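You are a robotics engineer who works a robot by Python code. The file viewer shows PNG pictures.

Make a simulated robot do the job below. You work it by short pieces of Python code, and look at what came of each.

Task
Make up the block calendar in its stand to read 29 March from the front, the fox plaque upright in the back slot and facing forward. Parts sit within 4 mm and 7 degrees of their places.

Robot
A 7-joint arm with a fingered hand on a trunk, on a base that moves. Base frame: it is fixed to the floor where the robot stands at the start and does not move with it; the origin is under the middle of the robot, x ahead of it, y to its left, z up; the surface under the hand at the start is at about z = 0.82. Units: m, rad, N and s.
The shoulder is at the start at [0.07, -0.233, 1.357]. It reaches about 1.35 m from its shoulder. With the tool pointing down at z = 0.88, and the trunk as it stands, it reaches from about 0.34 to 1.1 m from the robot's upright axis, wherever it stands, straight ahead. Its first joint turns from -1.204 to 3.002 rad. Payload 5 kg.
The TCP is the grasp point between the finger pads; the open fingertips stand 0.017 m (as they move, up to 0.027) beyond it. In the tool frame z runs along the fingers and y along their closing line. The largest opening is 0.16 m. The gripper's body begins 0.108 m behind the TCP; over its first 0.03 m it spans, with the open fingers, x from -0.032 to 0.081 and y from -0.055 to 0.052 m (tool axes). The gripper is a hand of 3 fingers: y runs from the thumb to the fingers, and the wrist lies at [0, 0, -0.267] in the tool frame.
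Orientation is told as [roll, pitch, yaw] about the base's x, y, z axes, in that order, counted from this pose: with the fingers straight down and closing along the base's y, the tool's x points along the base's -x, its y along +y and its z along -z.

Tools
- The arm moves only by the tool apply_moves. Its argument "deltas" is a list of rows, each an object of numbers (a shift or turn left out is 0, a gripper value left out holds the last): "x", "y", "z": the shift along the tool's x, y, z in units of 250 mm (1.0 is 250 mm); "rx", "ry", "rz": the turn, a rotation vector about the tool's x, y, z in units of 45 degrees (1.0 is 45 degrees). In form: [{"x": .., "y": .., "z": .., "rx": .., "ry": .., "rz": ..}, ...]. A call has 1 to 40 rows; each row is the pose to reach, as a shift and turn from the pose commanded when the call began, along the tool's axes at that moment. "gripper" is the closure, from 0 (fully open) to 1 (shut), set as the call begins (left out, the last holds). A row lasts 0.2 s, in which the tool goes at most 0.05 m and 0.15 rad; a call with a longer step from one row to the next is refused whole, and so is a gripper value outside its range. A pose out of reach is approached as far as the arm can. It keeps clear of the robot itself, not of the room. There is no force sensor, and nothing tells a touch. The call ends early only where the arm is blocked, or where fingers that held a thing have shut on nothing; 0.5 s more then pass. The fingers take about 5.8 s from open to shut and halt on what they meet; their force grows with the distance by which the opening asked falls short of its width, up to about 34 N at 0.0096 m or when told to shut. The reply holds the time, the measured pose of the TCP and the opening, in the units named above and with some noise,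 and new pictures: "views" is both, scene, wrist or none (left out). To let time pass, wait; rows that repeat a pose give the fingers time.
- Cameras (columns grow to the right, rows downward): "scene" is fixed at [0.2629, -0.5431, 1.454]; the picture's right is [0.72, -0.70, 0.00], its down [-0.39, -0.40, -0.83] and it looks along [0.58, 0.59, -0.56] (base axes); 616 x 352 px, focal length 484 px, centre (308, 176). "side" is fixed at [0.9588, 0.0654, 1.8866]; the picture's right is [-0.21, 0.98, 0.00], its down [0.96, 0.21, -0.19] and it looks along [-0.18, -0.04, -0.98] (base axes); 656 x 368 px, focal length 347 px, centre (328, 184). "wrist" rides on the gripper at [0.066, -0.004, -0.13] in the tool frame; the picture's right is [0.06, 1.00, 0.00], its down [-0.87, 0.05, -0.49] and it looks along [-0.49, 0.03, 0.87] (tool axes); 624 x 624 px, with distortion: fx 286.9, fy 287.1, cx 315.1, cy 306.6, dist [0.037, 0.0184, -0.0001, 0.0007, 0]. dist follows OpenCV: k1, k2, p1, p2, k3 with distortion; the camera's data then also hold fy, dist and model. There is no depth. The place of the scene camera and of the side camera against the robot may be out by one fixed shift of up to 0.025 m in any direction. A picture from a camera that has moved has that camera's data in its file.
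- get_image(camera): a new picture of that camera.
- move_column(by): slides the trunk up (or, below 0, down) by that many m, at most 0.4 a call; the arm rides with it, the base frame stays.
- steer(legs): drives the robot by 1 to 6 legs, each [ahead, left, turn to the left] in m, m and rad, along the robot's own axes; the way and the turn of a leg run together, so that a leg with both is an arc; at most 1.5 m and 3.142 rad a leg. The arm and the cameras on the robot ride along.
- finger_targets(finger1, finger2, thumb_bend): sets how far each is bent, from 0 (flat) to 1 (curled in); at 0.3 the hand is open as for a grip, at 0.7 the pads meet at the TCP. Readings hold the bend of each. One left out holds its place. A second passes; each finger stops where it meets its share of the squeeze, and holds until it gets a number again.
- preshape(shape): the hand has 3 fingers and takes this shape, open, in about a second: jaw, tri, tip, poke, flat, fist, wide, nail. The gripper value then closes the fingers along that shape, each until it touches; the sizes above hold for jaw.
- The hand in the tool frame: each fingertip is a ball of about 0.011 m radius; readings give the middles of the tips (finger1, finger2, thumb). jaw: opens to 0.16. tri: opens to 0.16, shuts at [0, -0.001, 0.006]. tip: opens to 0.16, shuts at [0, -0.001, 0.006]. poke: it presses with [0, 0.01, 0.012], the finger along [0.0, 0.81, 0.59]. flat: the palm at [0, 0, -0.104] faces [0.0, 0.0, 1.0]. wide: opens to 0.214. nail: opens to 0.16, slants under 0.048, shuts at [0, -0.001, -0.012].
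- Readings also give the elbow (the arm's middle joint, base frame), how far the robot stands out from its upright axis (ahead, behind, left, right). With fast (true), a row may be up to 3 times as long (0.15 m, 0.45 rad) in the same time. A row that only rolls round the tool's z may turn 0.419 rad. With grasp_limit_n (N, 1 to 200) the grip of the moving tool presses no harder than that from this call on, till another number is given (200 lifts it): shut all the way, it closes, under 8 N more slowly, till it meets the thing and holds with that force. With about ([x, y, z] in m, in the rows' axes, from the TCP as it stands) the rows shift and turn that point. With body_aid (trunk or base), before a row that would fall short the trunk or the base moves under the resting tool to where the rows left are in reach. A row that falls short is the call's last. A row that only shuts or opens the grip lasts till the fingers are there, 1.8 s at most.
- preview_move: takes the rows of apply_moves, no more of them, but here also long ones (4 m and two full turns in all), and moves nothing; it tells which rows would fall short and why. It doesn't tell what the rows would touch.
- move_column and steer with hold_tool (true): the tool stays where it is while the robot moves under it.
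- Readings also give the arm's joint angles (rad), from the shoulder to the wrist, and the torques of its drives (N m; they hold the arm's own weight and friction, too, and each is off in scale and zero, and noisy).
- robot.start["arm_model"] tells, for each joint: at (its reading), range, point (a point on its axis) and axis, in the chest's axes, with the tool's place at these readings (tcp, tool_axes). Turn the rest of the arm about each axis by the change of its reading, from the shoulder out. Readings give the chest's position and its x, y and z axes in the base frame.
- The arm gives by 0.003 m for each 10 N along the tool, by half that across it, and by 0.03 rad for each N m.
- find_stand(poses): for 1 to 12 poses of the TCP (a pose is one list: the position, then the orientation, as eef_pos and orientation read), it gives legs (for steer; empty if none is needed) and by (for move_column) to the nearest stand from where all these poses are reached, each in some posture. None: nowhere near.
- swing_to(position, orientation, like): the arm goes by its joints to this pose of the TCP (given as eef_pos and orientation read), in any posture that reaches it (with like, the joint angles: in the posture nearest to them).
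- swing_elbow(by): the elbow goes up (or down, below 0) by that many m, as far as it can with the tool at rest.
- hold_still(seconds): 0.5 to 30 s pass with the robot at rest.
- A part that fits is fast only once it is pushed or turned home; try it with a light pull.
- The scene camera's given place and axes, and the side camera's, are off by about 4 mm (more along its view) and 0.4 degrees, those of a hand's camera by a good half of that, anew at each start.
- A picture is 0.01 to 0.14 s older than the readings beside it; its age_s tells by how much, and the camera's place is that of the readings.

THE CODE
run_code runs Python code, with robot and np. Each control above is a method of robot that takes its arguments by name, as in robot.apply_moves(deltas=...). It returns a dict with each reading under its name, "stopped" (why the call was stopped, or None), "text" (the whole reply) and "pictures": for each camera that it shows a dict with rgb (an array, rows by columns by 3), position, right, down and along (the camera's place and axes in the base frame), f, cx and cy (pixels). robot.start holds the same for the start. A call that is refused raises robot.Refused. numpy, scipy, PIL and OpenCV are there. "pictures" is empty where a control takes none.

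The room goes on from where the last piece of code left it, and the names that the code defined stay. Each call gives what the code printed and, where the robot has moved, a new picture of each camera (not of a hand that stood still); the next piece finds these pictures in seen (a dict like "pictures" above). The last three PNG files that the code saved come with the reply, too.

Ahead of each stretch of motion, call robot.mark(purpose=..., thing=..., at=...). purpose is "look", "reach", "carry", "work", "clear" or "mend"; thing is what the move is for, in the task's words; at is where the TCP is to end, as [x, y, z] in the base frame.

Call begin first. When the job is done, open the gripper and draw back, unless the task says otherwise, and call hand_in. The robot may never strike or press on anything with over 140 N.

Request:
begin()

```text
The code runs in /workdir/runs/start0.
time_s: 0.0
eef_pos: [0.5712, 0.2875, 1.1365]
orientation: [-0.001, 0.0, 0.0]
grip_width: 0.1601
shape: jaw
bend: [0.3, 0.3, 0.3]
fingertips: [[0.015, 0.0896, 0.0065], [-0.0148, 0.0901, 0.0063], [-0.0003, -0.0919, 0.0052]]
joint angles: [2.012, -0.11, -1.73, 1.737, -1.29, 0.394, 1.868]
joint torques: [42.29, 8.53, 20.07, -5.94, -0.13, 0.2, -0.3]
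elbow: [0.5753, -0.1365, 1.5871]
trunk travel left (down, up): [-0.747, 0.193]
robot x, y, heading: [0.0023, 0.0017, 0.003]
stands out: [0.669, 0.28, 0.391, 0.31]
chest position: [0.0053, -0.0004, 1.3548]
chest axes: [[1.0, 0.0, -0.0044], [0.0, 1.0, 0.0005], [0.0044, -0.0005, 1.0]]
at 0 s; pictures: scene, wrist, side
```

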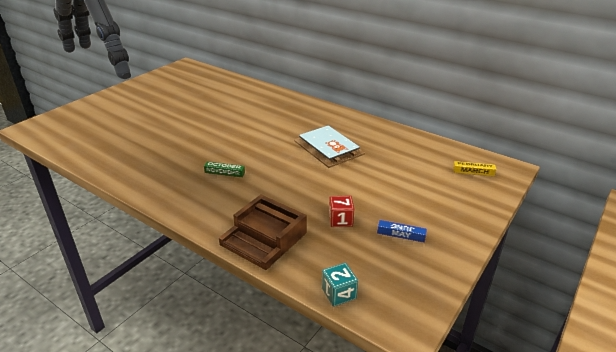

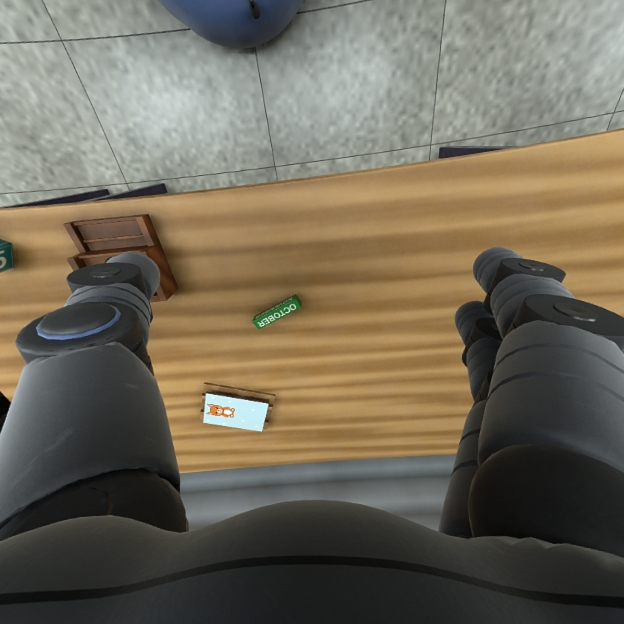

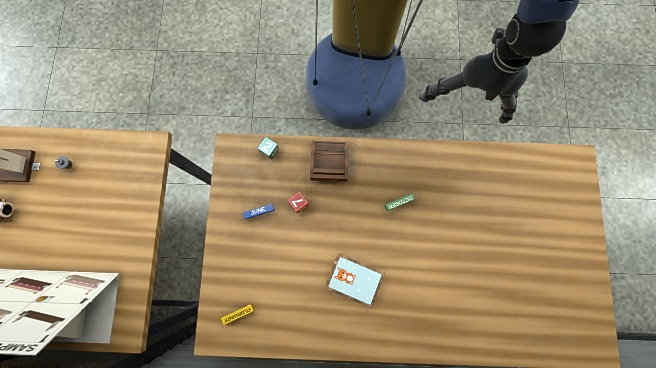

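```python
from PIL import Image
import cv2, json
S=robot.start
print(S.keys())
for k,v in S.items():
    if k not in('pictures','text'): print(k,v)
for c,p in S['pictures'].items():
    print(c,{k:v for k,v in p.items() if k!='rgb'})
def crop(p,box,s,name):
    a=p['rgb'] if isinstance(p,dict) else p
    im=Image.fromarray(np.asarray(a).astype(np.uint8)).crop(box)
    im=im.resize((int(im.width*s),int(im.height*s)),Image.BICUBIC); im.save(name); return im
P0=S['pictures']
crop(P0['scene'],(190,110,510,320),4,'a.png')
crop(P0['side'],(200,125,440,340),5,'b.png')
crop(P0['wrist'],(0,190,330,450),4,'c.png')
```

```text
dict_keys(['stopped', 'text', 'time_s', 'eef_pos', 'orientation', 'grip_width', 'shape', 'bend', 'fingertips', 'joint angles', 'joint torques', 'elbow', 'trunk travel left (down, up)', 'robot x, y, heading', 'stands out', 'chest position', 'chest axes', 'pictures', 'arm_model'])
stopped None
time_s 0.0
eef_pos [0.5712, 0.2875, 1.1365]
orientation [-0.001, 0.0, 0.0]
grip_width 0.1601
shape jaw
bend [0.3, 0.3, 0.3]
fingertips [[0.015, 0.0896, 0.0065], [-0.0148, 0.0901, 0.0063], [-0.0003, -0.0919, 0.0052]]
joint angles [2.012, -0.11, -1.73, 1.737, -1.29, 0.394, 1.868]
joint torques [42.29, 8.53, 20.07, -5.94, -0.13, 0.2, -0.3]
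elbow [0.5753, -0.1365, 1.5871]
trunk travel left (down, up) [-0.747, 0.193]
robot x, y, heading [0.0023, 0.0017, 0.003]
stands out [0.669, 0.28, 0.391, 0.31]
chest position [0.0053, -0.0004, 1.3548]
chest axes [[1.0, 0.0, -0.0044], [0.0, 1.0, 0.0005], [0.0044, -0.0005, 1.0]]
arm_model {'at': [2.01184, -0.10943, -1.72927, 1.73713, -1.29032, 0.39427, 1.86733], 'range': [[-1.15192, 2.96706], [-0.40143, 2.56563], [-2.56563, 2.56563], [0.03491, 2.51327], [-1.46608, 1.46608], [-2.00713, 2.00713], [-3.00197, 3.00197]], 'point': [[0.064, -0.1446, 0.0009], [0.064, -0.2326, 0.0009], [0.2151, -0.2141, 0.0731], [0.5666, -0.1341, 0.2343], [0.5246, 0.279, 0.1398], [0.5599, 0.2895, 0.053], [0.5603, 0.2894, -0.002]], 'axis': [[0.0, -1.0, 0.0005], [0.4309, -0.0004, -0.9024], [0.897, 0.1094, 0.4282], [-0.441, 0.1573, 0.8836], [0.8798, 0.2704, 0.391], [-0.2925, 0.9563, -0.003], [0.0081, -0.0007, -1.0]], 'slides': [False, False, False, False, False, False, False], 'tcp': [0.562, 0.2893, -0.2137], 'tool_axes': [[-1.0, -0.0004, -0.0081], [-0.0004, 1.0, -0.0007], [0.0081, -0.0007, -1.0]]}
scene {'position': array([ 0.2629, -0.5431,  1.454 ]), 'right': array([ 0.7174, -0.6967,  0.    ]), 'down': array([-0.3932, -0.4049, -0.8255]), 'along': array([ 0.5751,  0.5922, -0.5644]), 'f': 483.6, 'cx': 308.0, 'cy': 176.0, 'age_s': 0.045}
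wrist {'position': array([0.5073, 0.284 , 1.2666]), 'right': array([-0.0613,  0.9981,  0.0011]), 'down': array([0.8703, 0.0529, 0.4896]), 'along': array([ 0.4886,  0.031 , -0.8719]), 'f': 286.9, 'cx': 315.1, 'cy': 306.6, 'fy': 287.1, 'dist': array([ 0.037 ,  0.0184, -0.0001,  0.0007,  0.    ]), 'model': 'radial', 'age_s': 0.046}
side {'position': array([0.9588, 0.0654, 1.8866]), 'right': array([-0.2114,  0.9774,  0.    ]), 'down': array([ 0.9597,  0.2076, -0.1893]), 'along': array([-0.185 , -0.04  , -0.9819]), 'f': 346.9, 'cx': 328.0, 'cy': 184.0, 'age_s': 0.045}
at 0 s; pictures: a.png, b.png, c.png
```

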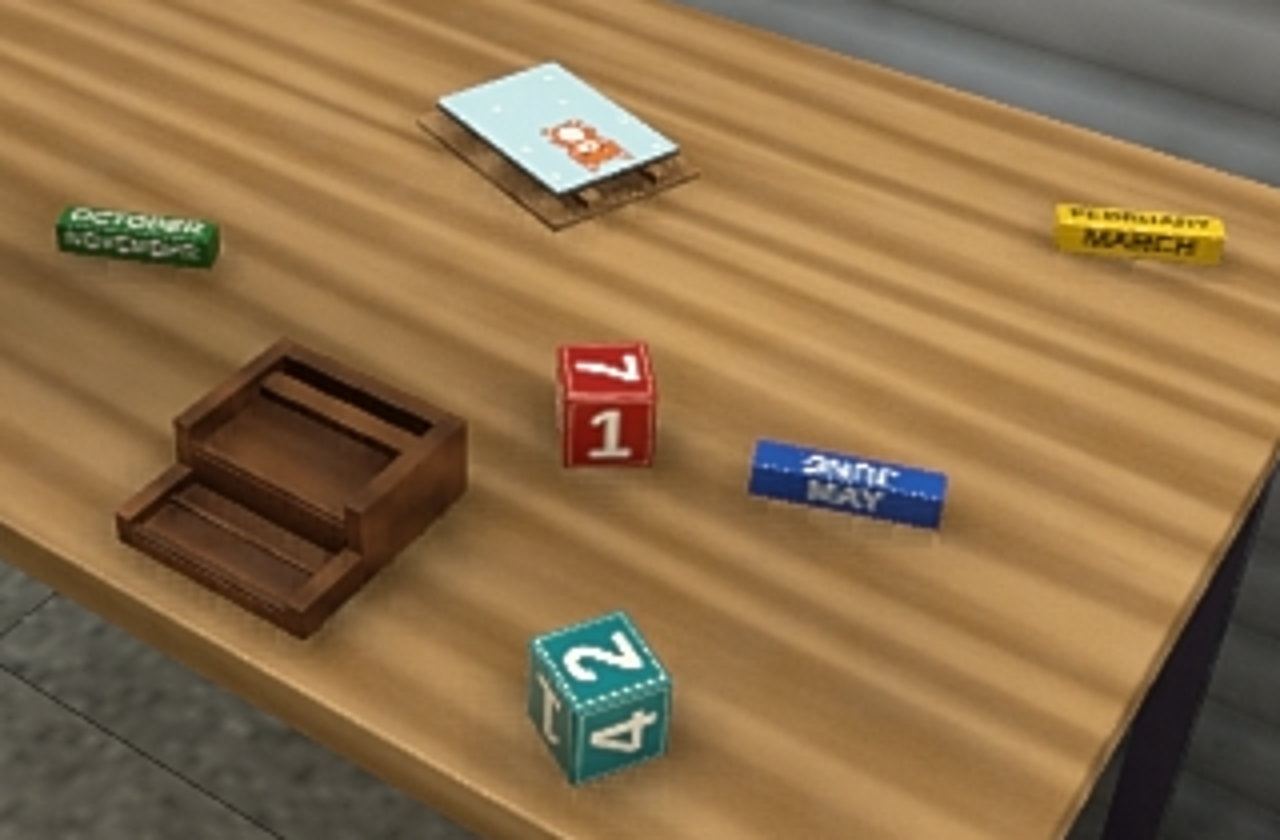

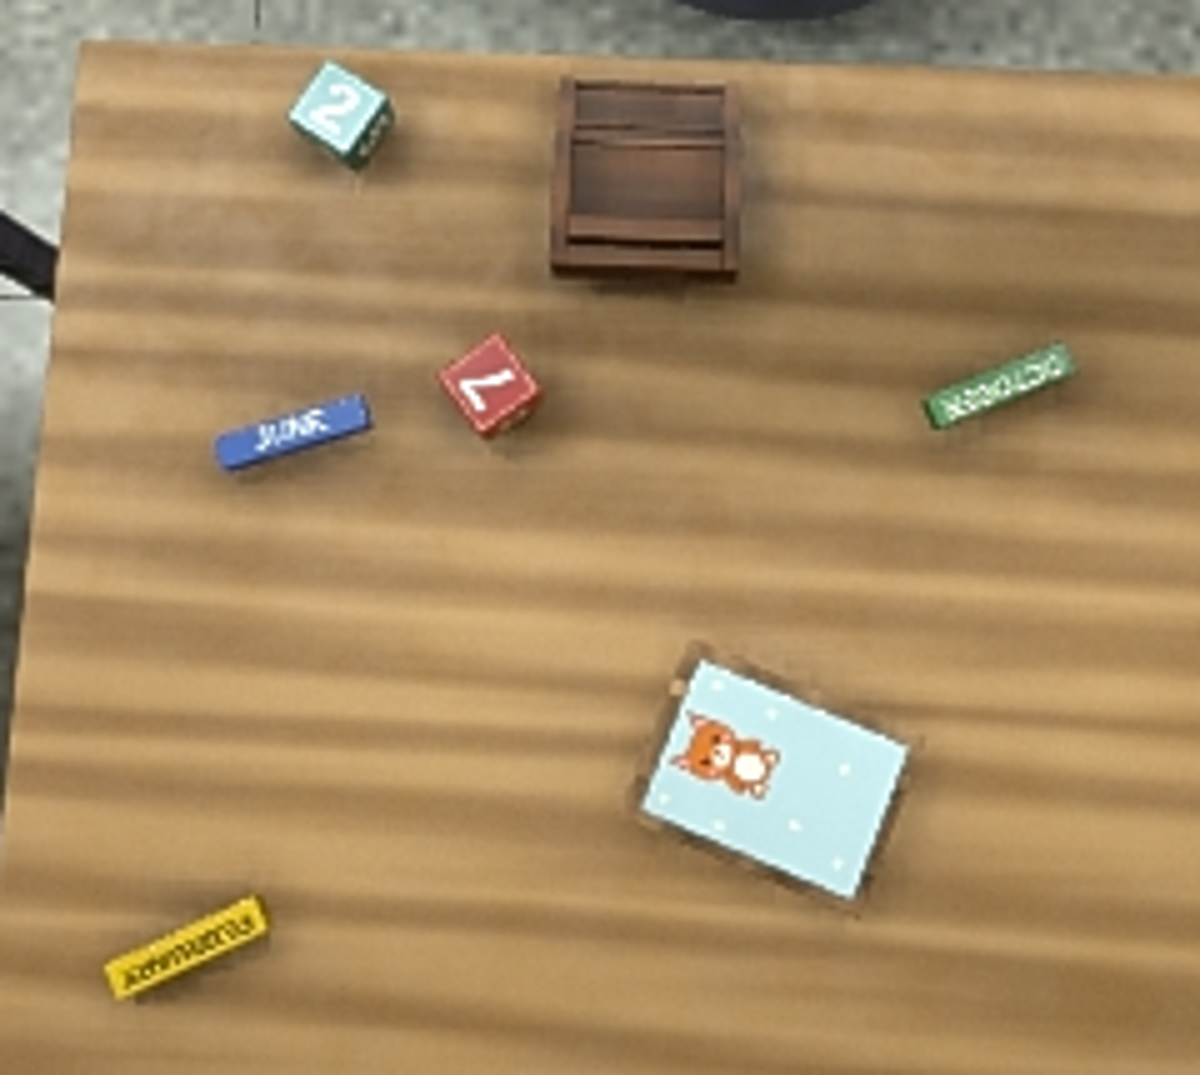

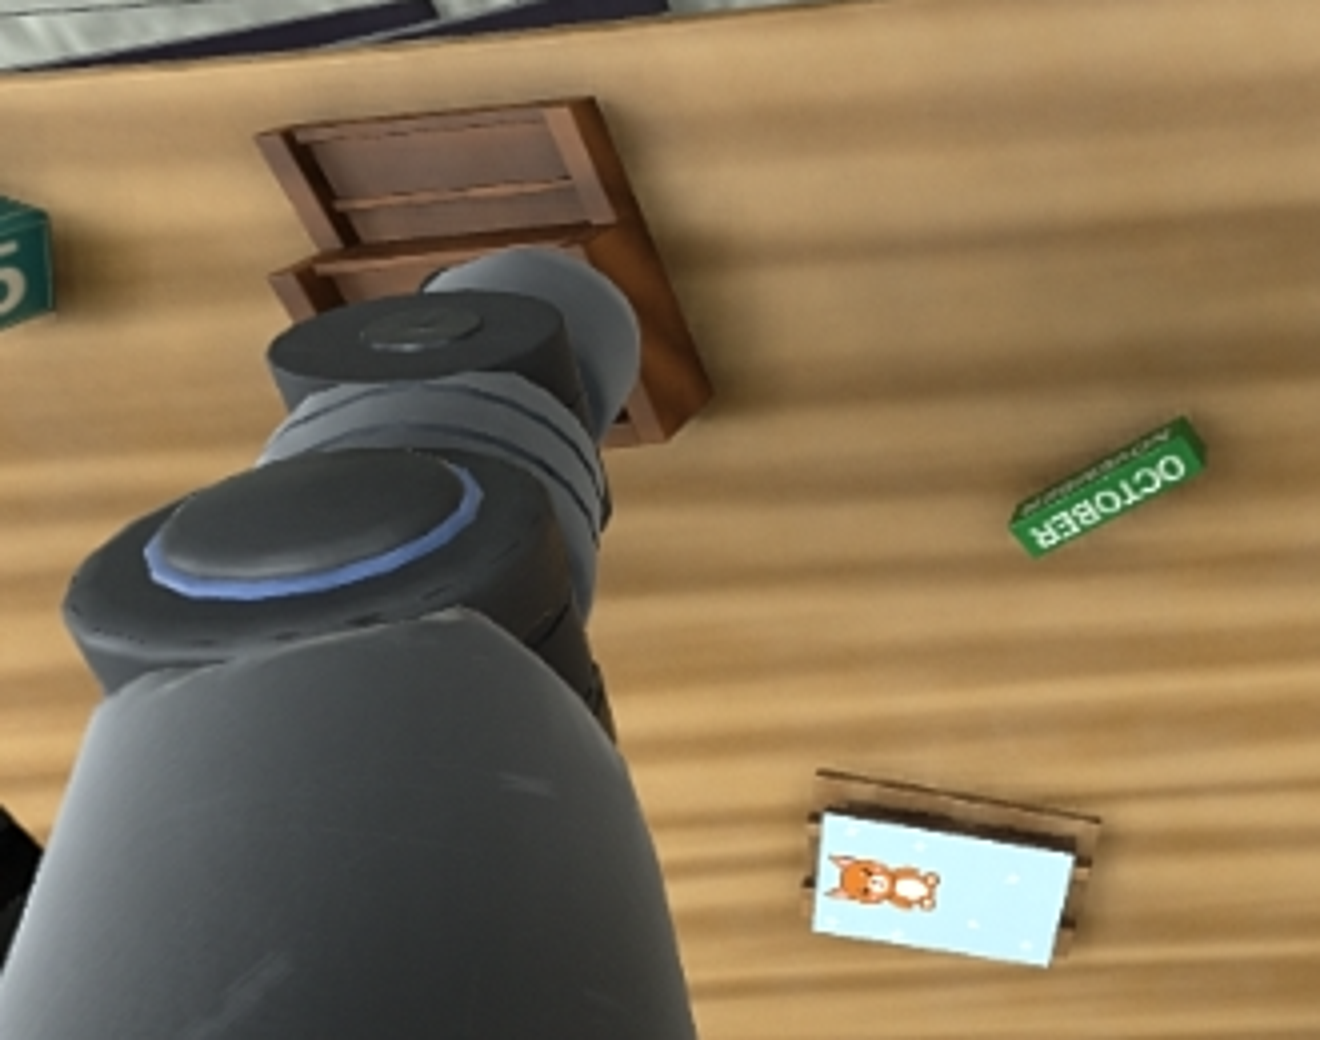

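```python
def avg(cam,n=8):
    ims=[];
    for i in range(n):
        r=robot.get_image(camera=cam); p=r['pictures'][cam]; ims.append(np.asarray(p['rgb']).astype(float))
    q=dict(p); q['rgb']=np.clip(np.mean(ims,0),0,255); return q
A={c:avg(c,10) for c in ('scene','side','wrist')}
def crop(p,box,s,name,gam=1.0,grid=None):
    a=p['rgb'] if isinstance(p,dict) else p
    a=np.asarray(a).astype(np.float32)
    x0,y0,x1,y1=box
    b=a[y0:y1,x0:x1]
    b=cv2.resize(b,None,fx=s,fy=s,interpolation=cv2.INTER_CUBIC)
    b=(np.clip(b/255,0,1)**gam*255).astype(np.uint8).copy()
    if grid:
        for x in range((x0//grid+1)*grid,x1,grid):
            X=int((x-x0+0.5)*s); cv2.line(b,(X,0),(X,8),(255,255,0),1); cv2.putText(b,str(x),(X-12,20),0,0.4,(255,255,0),1)
        for y in range((y0//grid+1)*grid,y1,grid):
            Y=int((y-y0+0.5)*s); cv2.line(b,(0,Y),(8,Y),(255,255,0),1); cv2.putText(b,str(y),(10,Y+4),0,0.4,(255,255,0),1)
    if name: Image.fromarray(b).save(name)
    return b
crop(A['scene'],(210,180,370,315),8,'a.png',0.7)
crop(A['side'],(235,130,365,230),10,'b.png',0.7)
crop(A['side'],(0,0,656,368),2,'c.png',0.8)
print(robot.get_image(camera='side')['text'])
```

```text
taken
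at 0 s; pictures: a.png, b.png, c.png
```

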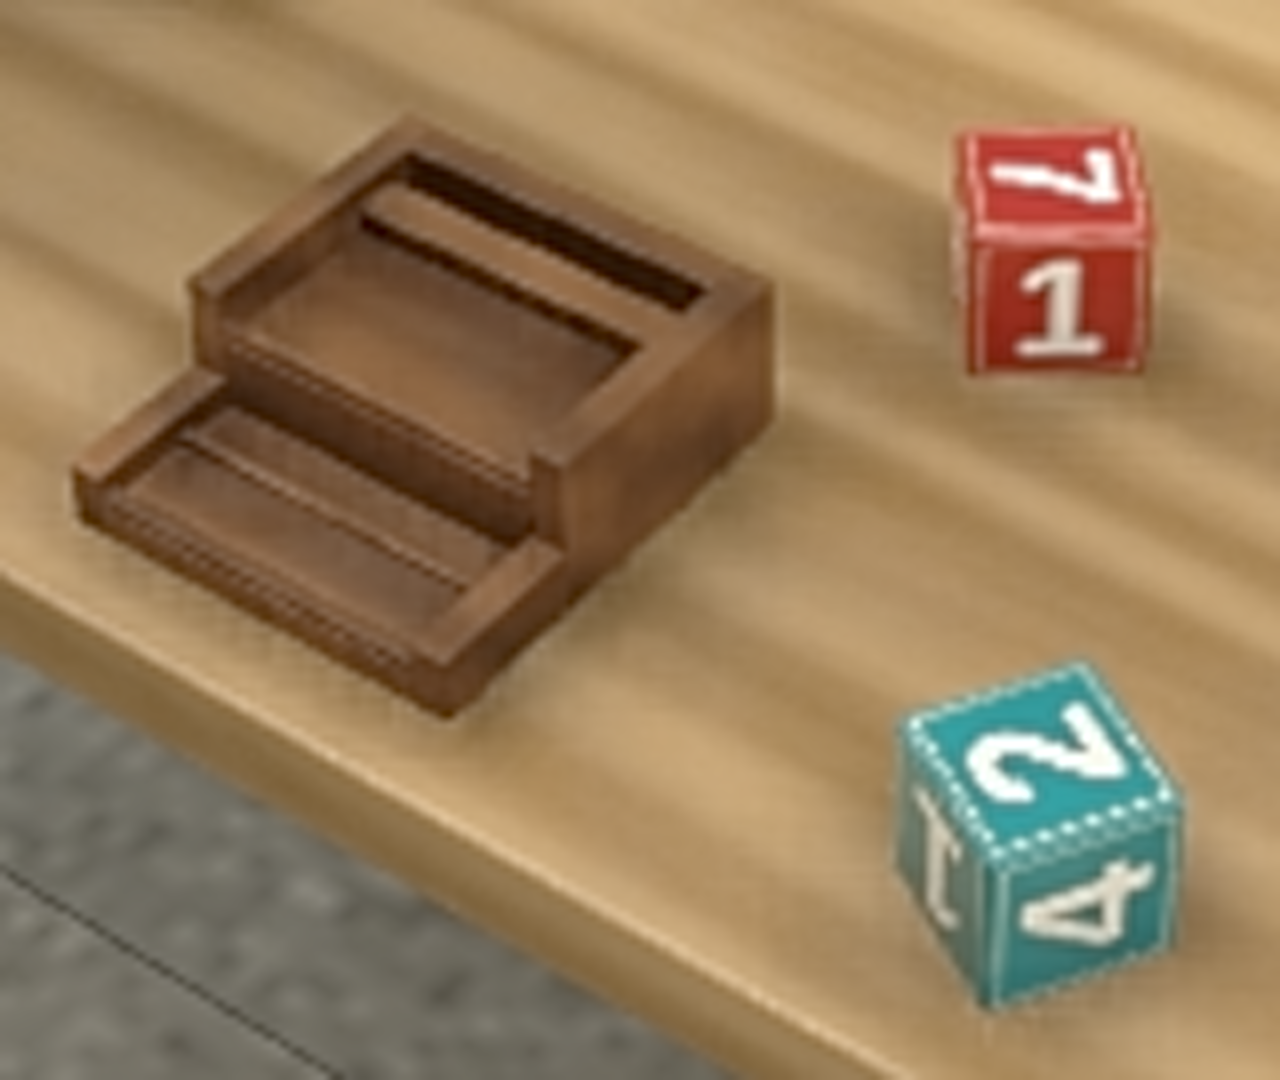

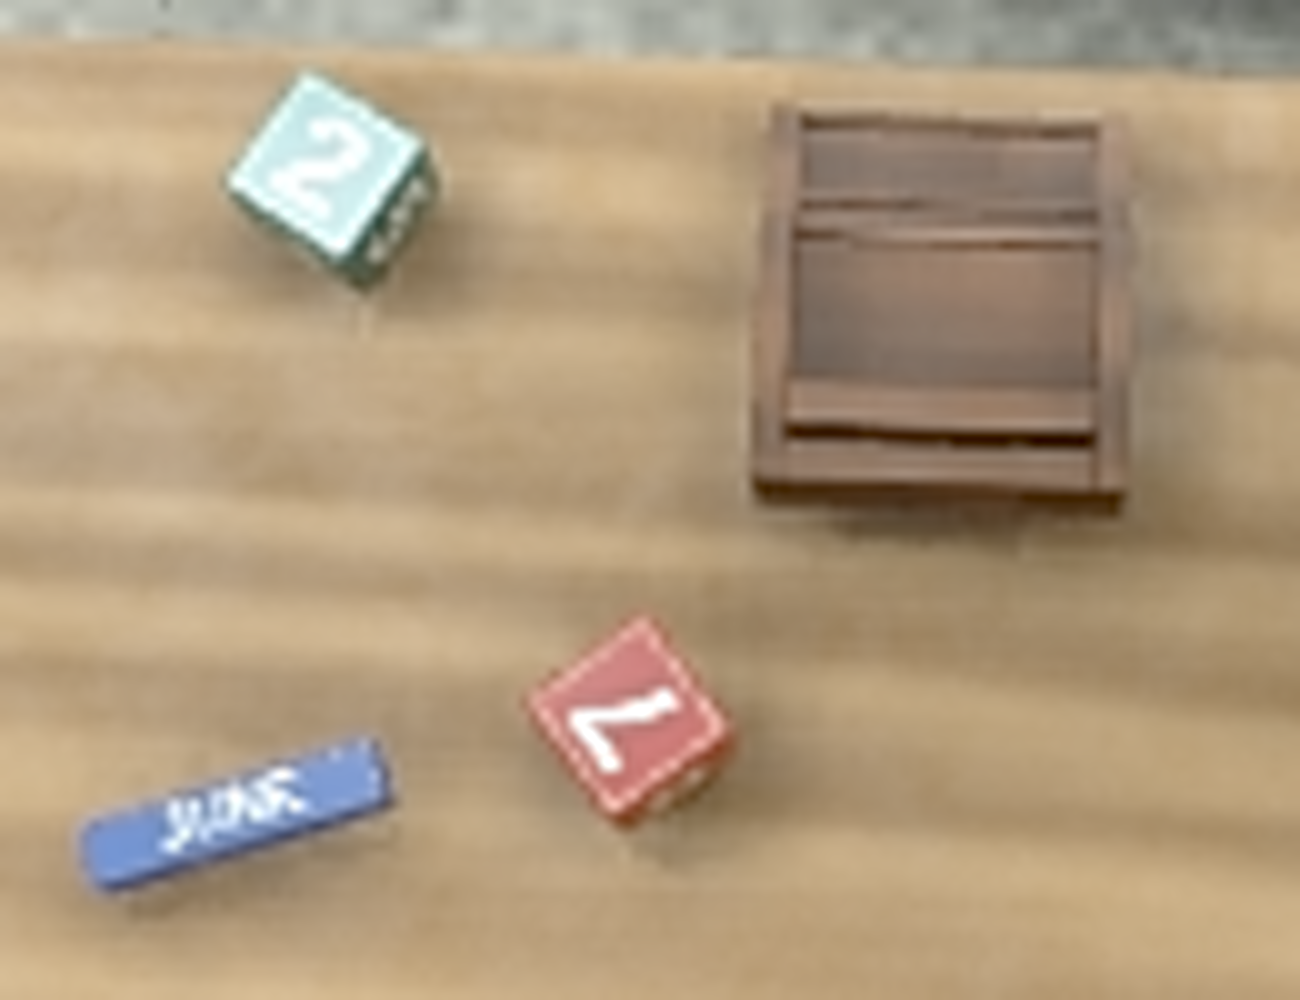

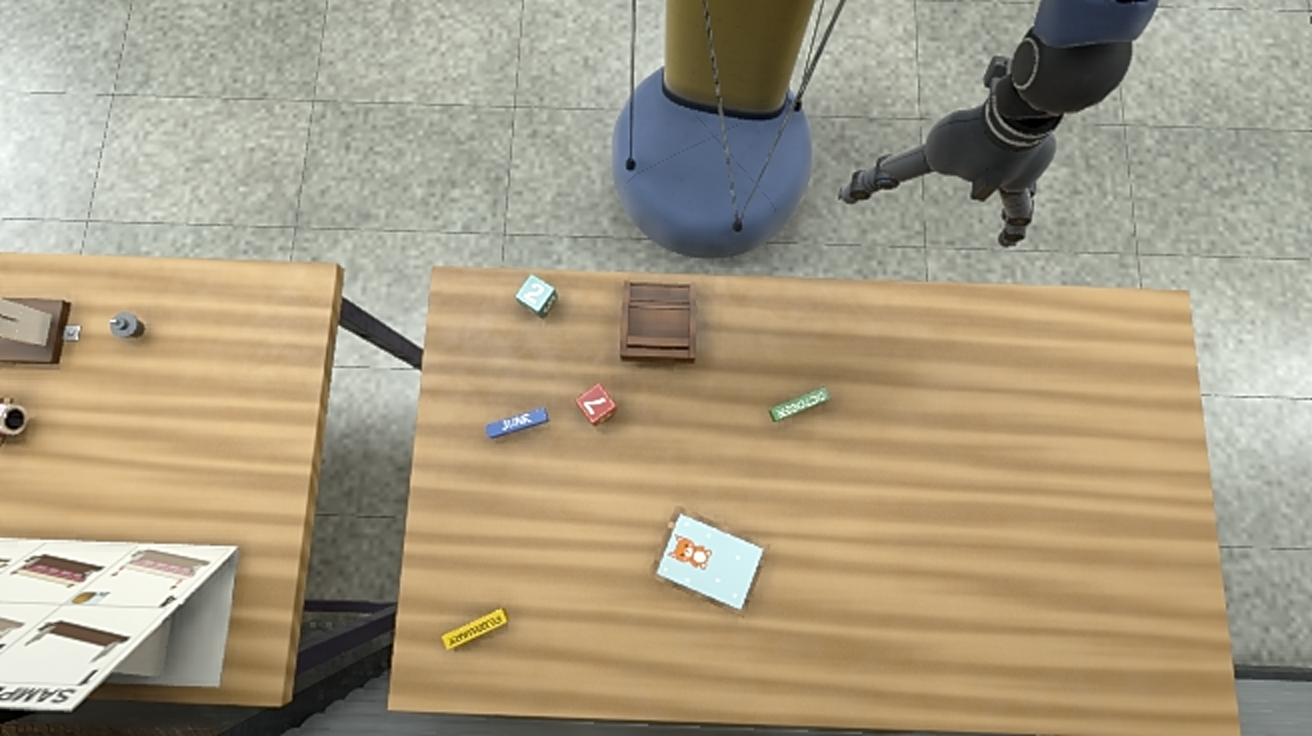

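```python
from scipy.spatial.transform import Rotation as Rot, Slerp
from scipy.optimize import least_squares
np.set_printoptions(precision=4,suppress=True,linewidth=160)
def camR(p):
    M=np.array([p['right'],p['down'],p['along']],float)
    U,_,Vt=np.linalg.svd(M); return U@Vt
def proj(p,X):
    X=np.atleast_2d(X); c=(X-np.array(p['position']))@camR(p).T
    x=c[:,0]/c[:,2]; y=c[:,1]/c[:,2]
    if 'dist' in p:
        k1,k2,p1,p2,k3=p['dist']; r2=x*x+y*y; d=1+k1*r2+k2*r2**2+k3*r2**3
        x,y=x*d+2*p1*x*y+p2*(r2+2*x*x), y*d+p1*(r2+2*y*y)+2*p2*x*y
    return np.stack([p['f']*x+p['cx'],p.get('fy',p['f'])*y+p['cy']],1)
def ray(p,uv):
    x=(uv[0]-p['cx'])/p['f']; y=(uv[1]-p['cy'])/p.get('fy',p['f'])
    if 'dist' in p:
        k1,k2,p1,p2,k3=p['dist']; x0,y0=x,y
        for i in range(30):
            r2=x*x+y*y; d=1+k1*r2+k2*r2**2+k3*r2**3
            x,y=(x0-2*p1*x*y-p2*(r2+2*x*x))/d,(y0-p1*(r2+2*y*y)-2*p2*x*y)/d
    d=camR(p).T@np.array([x,y,1.]); return np.array(p['position'],float),d/np.linalg.norm(d)
def onz(p,uv,z):
    o,d=ray(p,uv); return o+d*(z-o[2])/d[2]
def tri(obs):
    M=np.zeros((3,3)); b=np.zeros(3)
    for p,uv in obs:
        o,d=ray(p,uv); N=np.eye(3)-np.outer(d,d); M+=N; b+=N@o
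    X=np.linalg.solve(M,b); return X,[ (proj(p,X)[0]-uv).round(1) for p,uv in obs]
sc=lambda X,Y:np.array([210+X/8,180+Y/8]); sd=lambda X,Y:np.array([235+X/10,130+Y/10]); wr=lambda X,Y:np.array([X/4,190+Y/4])
pts={'st_back_L':(sc(405,115),sd(1128,490),wr(668,441)),'st_back_R':(sc(775,280),sd(752,480),None),
'st_front_L':(sc(72,465),sd(1128,115),wr(572,100)),'st_front_R':(sc(447,668),sd(773,105),wr(255,135)),
'teal1':(sc(897,720),sd(308,68),None),'teal2':(sc(1083,658),sd(428,147),None),'teal3':(sc(1185,797),sd(343,262),None),'teal4':(sc(995,868),sd(224,182),None),
'red1':(sc(955,130),sd(730,728),None),'red2':(sc(1135,127),sd(615,818),None),'red3':(sc(1155,232),sd(527,703),None),'red4':(sc(968,235),sd(645,615),None)}
for k,(a,b,c) in pts.items():
    print(k,*tri([(A['scene'],a),(A['side'],b)]))
    if c is not None: print('    3:',*tri([(A['scene'],a),(A['side'],b),(A['wrist'],c)]))
crop(A['scene'],(285,115,375,175),14,'a.png',0.8)
crop(A['side'],(320,248,390,312),16,'b.png',0.8)
crop(A['wrist'],(190,372,290,442),13,'c.png',0.8)
```

```text
st_back_L [0.7394 0.0803 0.8763] [array([1.2, 0.2]), array([ 0.7, -0.5])]
    3: [0.7349 0.0763 0.8775] [array([0.8, 1.5]), array([-0.3, -2.3]), array([3.5, 4.1])]
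st_back_R [ 0.7605 -0.0302  0.8757] [array([0.9, 0.1]), array([ 0.5, -0.3])]
st_front_L [0.6172 0.0563 0.8509] [array([1.1, 0.2]), array([ 0.5, -0.4])]
    3: [0.6142 0.0543 0.8519] [array([0.4, 1.1]), array([ 0.1, -1.6]), array([2.4, 3.8])]
st_front_R [ 0.6377 -0.0531  0.8494] [array([0.7, 0.1]), array([ 0.3, -0.2])]
    3: [ 0.6349 -0.0548  0.8504] [array([0.1, 0.9]), array([-0. , -1.3]), array([2.7, 3.3])]
teal1 [ 0.6654 -0.1768  0.9032] [array([7.2, 0.3]), array([ 3.4, -1.9])]
teal2 [ 0.6965 -0.1604  0.8899] [array([-10.3,  -0.9]), array([-5.1,  2.5])]
teal3 [ 0.7209 -0.1807  0.8456] [array([-5.3, -0.3]), array([-2.6,  1.3])]
teal4 [ 0.6877 -0.1969  0.8603] [array([12.8,  0.2]), array([ 6. , -3.3])]
red1 [ 0.8341 -0.0195  0.876 ] [array([1.2, 0.1]), array([ 0.7, -0.4])]
red2 [ 0.8679 -0.0476  0.8746] [array([0.5, 0. ]), array([ 0.3, -0.2])]
red3 [ 0.8398 -0.08    0.8749] [array([0.9, 0. ]), array([ 0.6, -0.3])]
red4 [ 0.8063 -0.0512  0.8759] [array([1.5, 0.1]), array([ 0.9, -0.5])]
at 0 s; pictures: a.png, b.png, c.png
```

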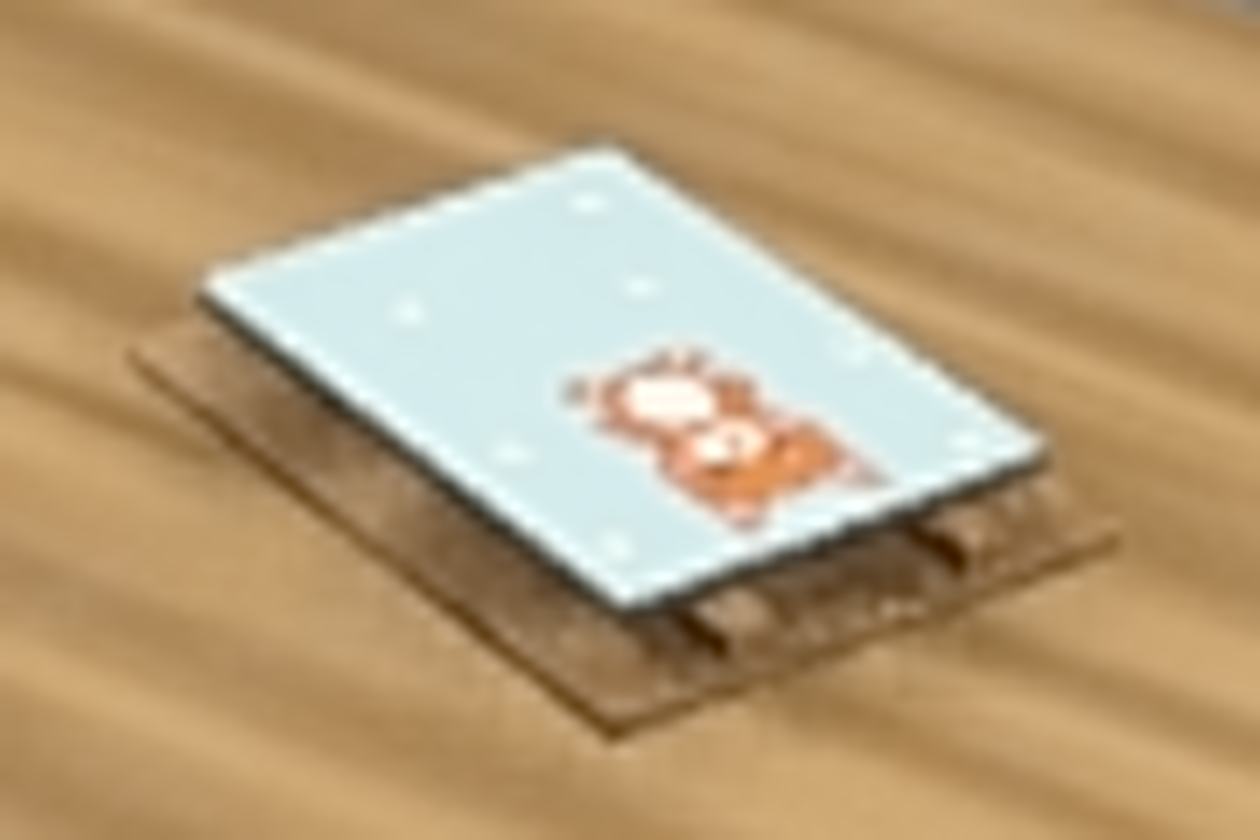

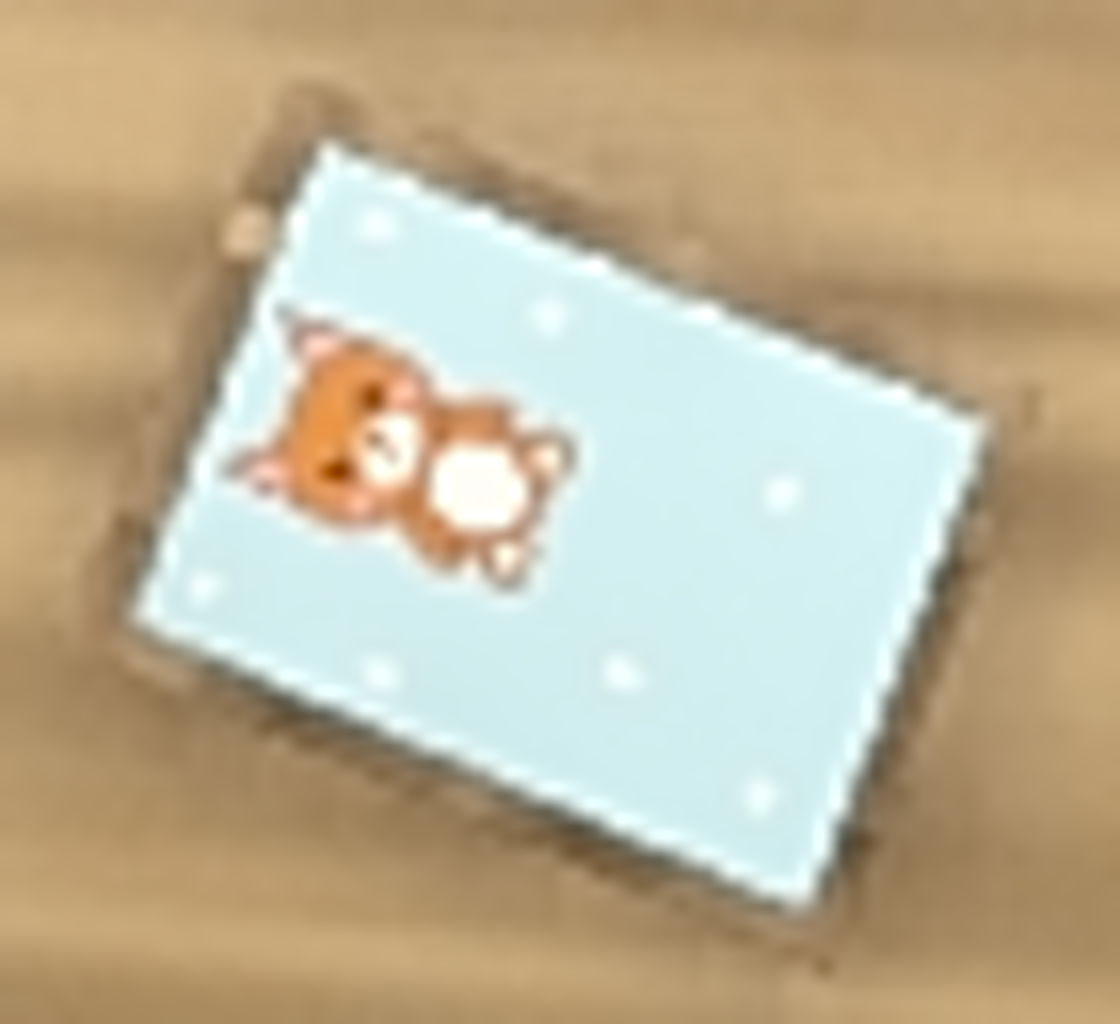

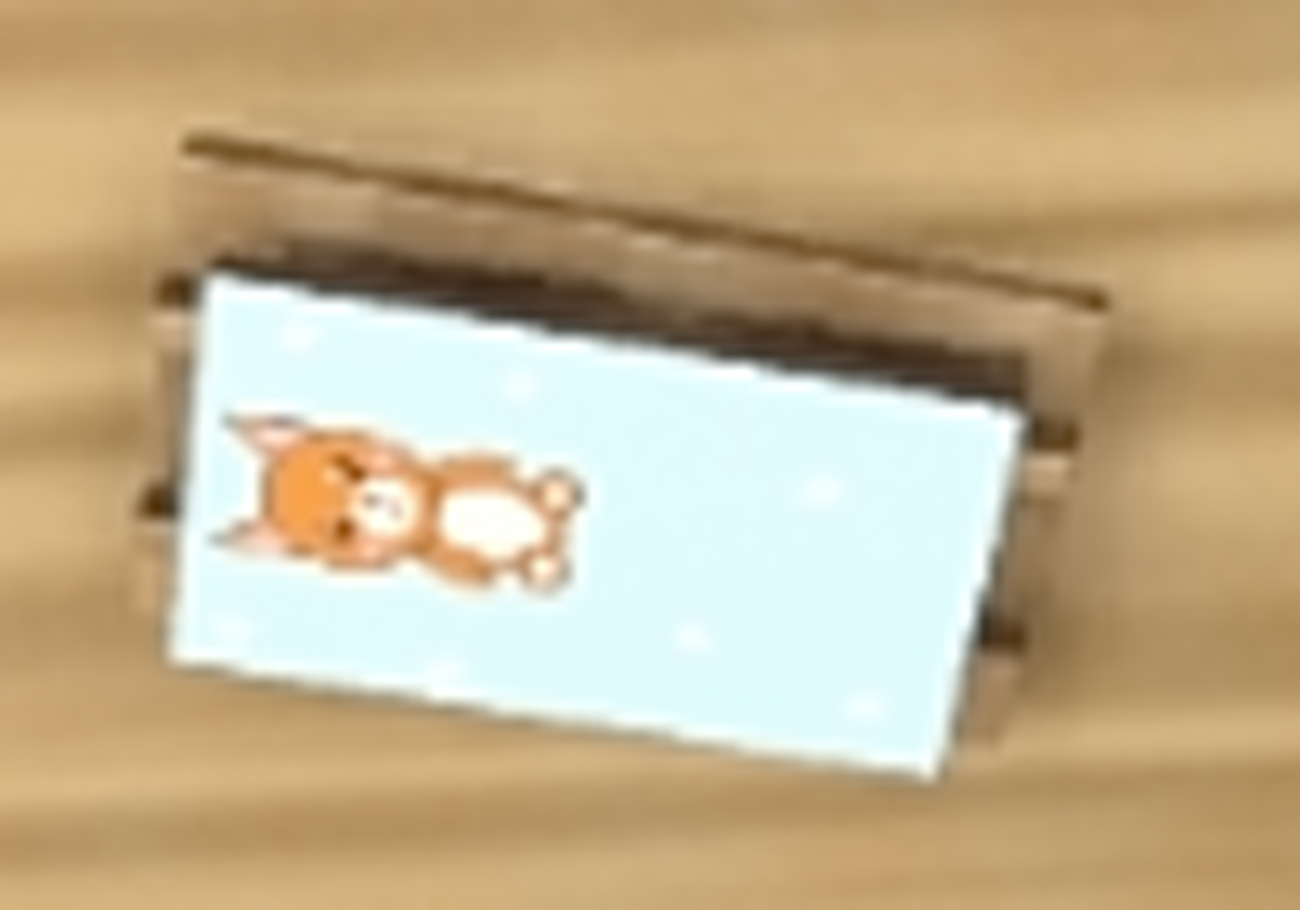

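```python
sc2=lambda X,Y:np.array([285+X/14,115+Y/14]); sd2=lambda X,Y:np.array([320+X/16,248+Y/16]); wr2=lambda X,Y:np.array([190+X/13,372+Y/13])
pts.update({'teal1':(sc(897,720),sd(428,147),None),'teal2':(sc(1083,658),sd(343,262),None),'teal3':(sc(1185,797),sd(224,182),None),'teal4':(sc(995,868),sd(308,68),None),
'pl_top_near':(sc2(625,610),sd2(325,138),wr2(205,272)),'pl_top_far':(sc2(1053,443),sd2(130,620),wr2(167,660)),
'pl_bot_near':(sc2(198,280),sd2(995,425),wr2(1025,410)),'pl_bot_far':(sc2(603,140),sd2(808,912),wr2(937,778)),
'rest1':(sc2(612,730),sd2(295,75),wr2(180,155)),'rest2':(sc2(125,345),sd2(1040,395),wr2(1110,312))})
for k,(a,b,c) in pts.items():
    print(k,*tri([(A['scene'],a),(A['side'],b)]))
    if c is not None: print('    3:',*tri([(A['scene'],a),(A['side'],b),(A['wrist'],c)]))
a=crop(A['scene'],(445,150,505,186),16,None,0.8); b=crop(A['side'],(208,296,268,332),16,None,0.8)
Image.fromarray(np.vstack([a,b])).save('a.png')
crop(A['scene'],(30,0,160,100),9,'b.png',0.6)
crop(A['side'],(405,10,565,135),8,'c.png',0.6)
```

```text
st_back_L [0.7394 0.0803 0.8763] [array([1.2, 0.2]), array([ 0.7, -0.5])]
    3: [0.7349 0.0763 0.8775] [array([0.8, 1.5]), array([-0.3, -2.3]), array([3.5, 4.1])]
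st_back_R [ 0.7605 -0.0302  0.8757] [array([0.9, 0.1]), array([ 0.5, -0.3])]
st_front_L [0.6172 0.0563 0.8509] [array([1.1, 0.2]), array([ 0.5, -0.4])]
    3: [0.6142 0.0543 0.8519] [array([0.4, 1.1]), array([ 0.1, -1.6]), array([2.4, 3.8])]
st_front_R [ 0.6377 -0.0531  0.8494] [array([0.7, 0.1]), array([ 0.3, -0.2])]
    3: [ 0.6349 -0.0548  0.8504] [array([0.1, 0.9]), array([-0. , -1.3]), array([2.7, 3.3])]
teal1 [ 0.6801 -0.1495  0.8736] [array([1. , 0.1]), array([ 0.5, -0.3])]
teal2 [ 0.7206 -0.1653  0.8747] [array([1.3, 0.1]), array([ 0.7, -0.3])]
teal3 [ 0.7047 -0.2066  0.8761] [array([1.1, 0. ]), array([ 0.5, -0.2])]
teal4 [ 0.6641 -0.1915  0.8745] [array([0.7, 0. ]), array([ 0.3, -0.2])]
red1 [ 0.8341 -0.0195  0.876 ] [array([1.2, 0.1]), array([ 0.7, -0.4])]
red2 [ 0.8679 -0.0476  0.8746] [array([0.5, 0. ]), array([ 0.3, -0.2])]
red3 [ 0.8398 -0.08    0.8749] [array([0.9, 0. ]), array([ 0.6, -0.3])]
red4 [ 0.8063 -0.0512  0.8759] [array([1.5, 0.1]), array([ 0.9, -0.5])]
pl_top_near [0.966  0.1056 0.8501] [array([0.8, 0. ]), array([ 0.6, -0.3])]
    3: [0.9606 0.1001 0.8499] [array([1. , 1.9]), array([-0.9, -2.6]), array([3.5, 4.1])]
pl_top_far [1.0561 0.0889 0.8522] [array([1., 0.]), array([ 0.7, -0.4])]
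    3: [1.0507 0.0836 0.8502] [array([1.1, 2.3]), array([-0.7, -2.8]), array([3.2, 4.6])]
pl_bot_near [0.9899 0.2345 0.8512] [array([0.9, 0.1]), array([ 0.6, -0.4])]
    3: [0.9845 0.2272 0.8508] [array([1.3, 2. ]), array([-1.5, -2.8]), array([4.3, 4.5])]
pl_bot_far [1.0789 0.2178 0.8528] [array([1.2, 0.1]), array([ 0.9, -0.6])]
    3: [1.0736 0.211  0.851 ] [array([1.6, 2.2]), array([-1.1, -3.1]), array([3.9, 4.7])]
rest1 [0.9561 0.0984 0.8341] [array([0.9, 0. ]), array([ 0.6, -0.3])]
    3: [0.9506 0.0927 0.8349] [array([1. , 1.6]), array([-0.9, -2.6]), array([3.6, 3.7])]
rest2 [0.9827 0.2448 0.8363] [array([1.3, 0.1]), array([ 0.9, -0.6])]
    3: [0.9777 0.2381 0.8357] [array([1.6, 2. ]), array([-1. , -2.8]), array([3.9, 4.1])]
at 0 s; pictures: a.png, b.png, c.png
```

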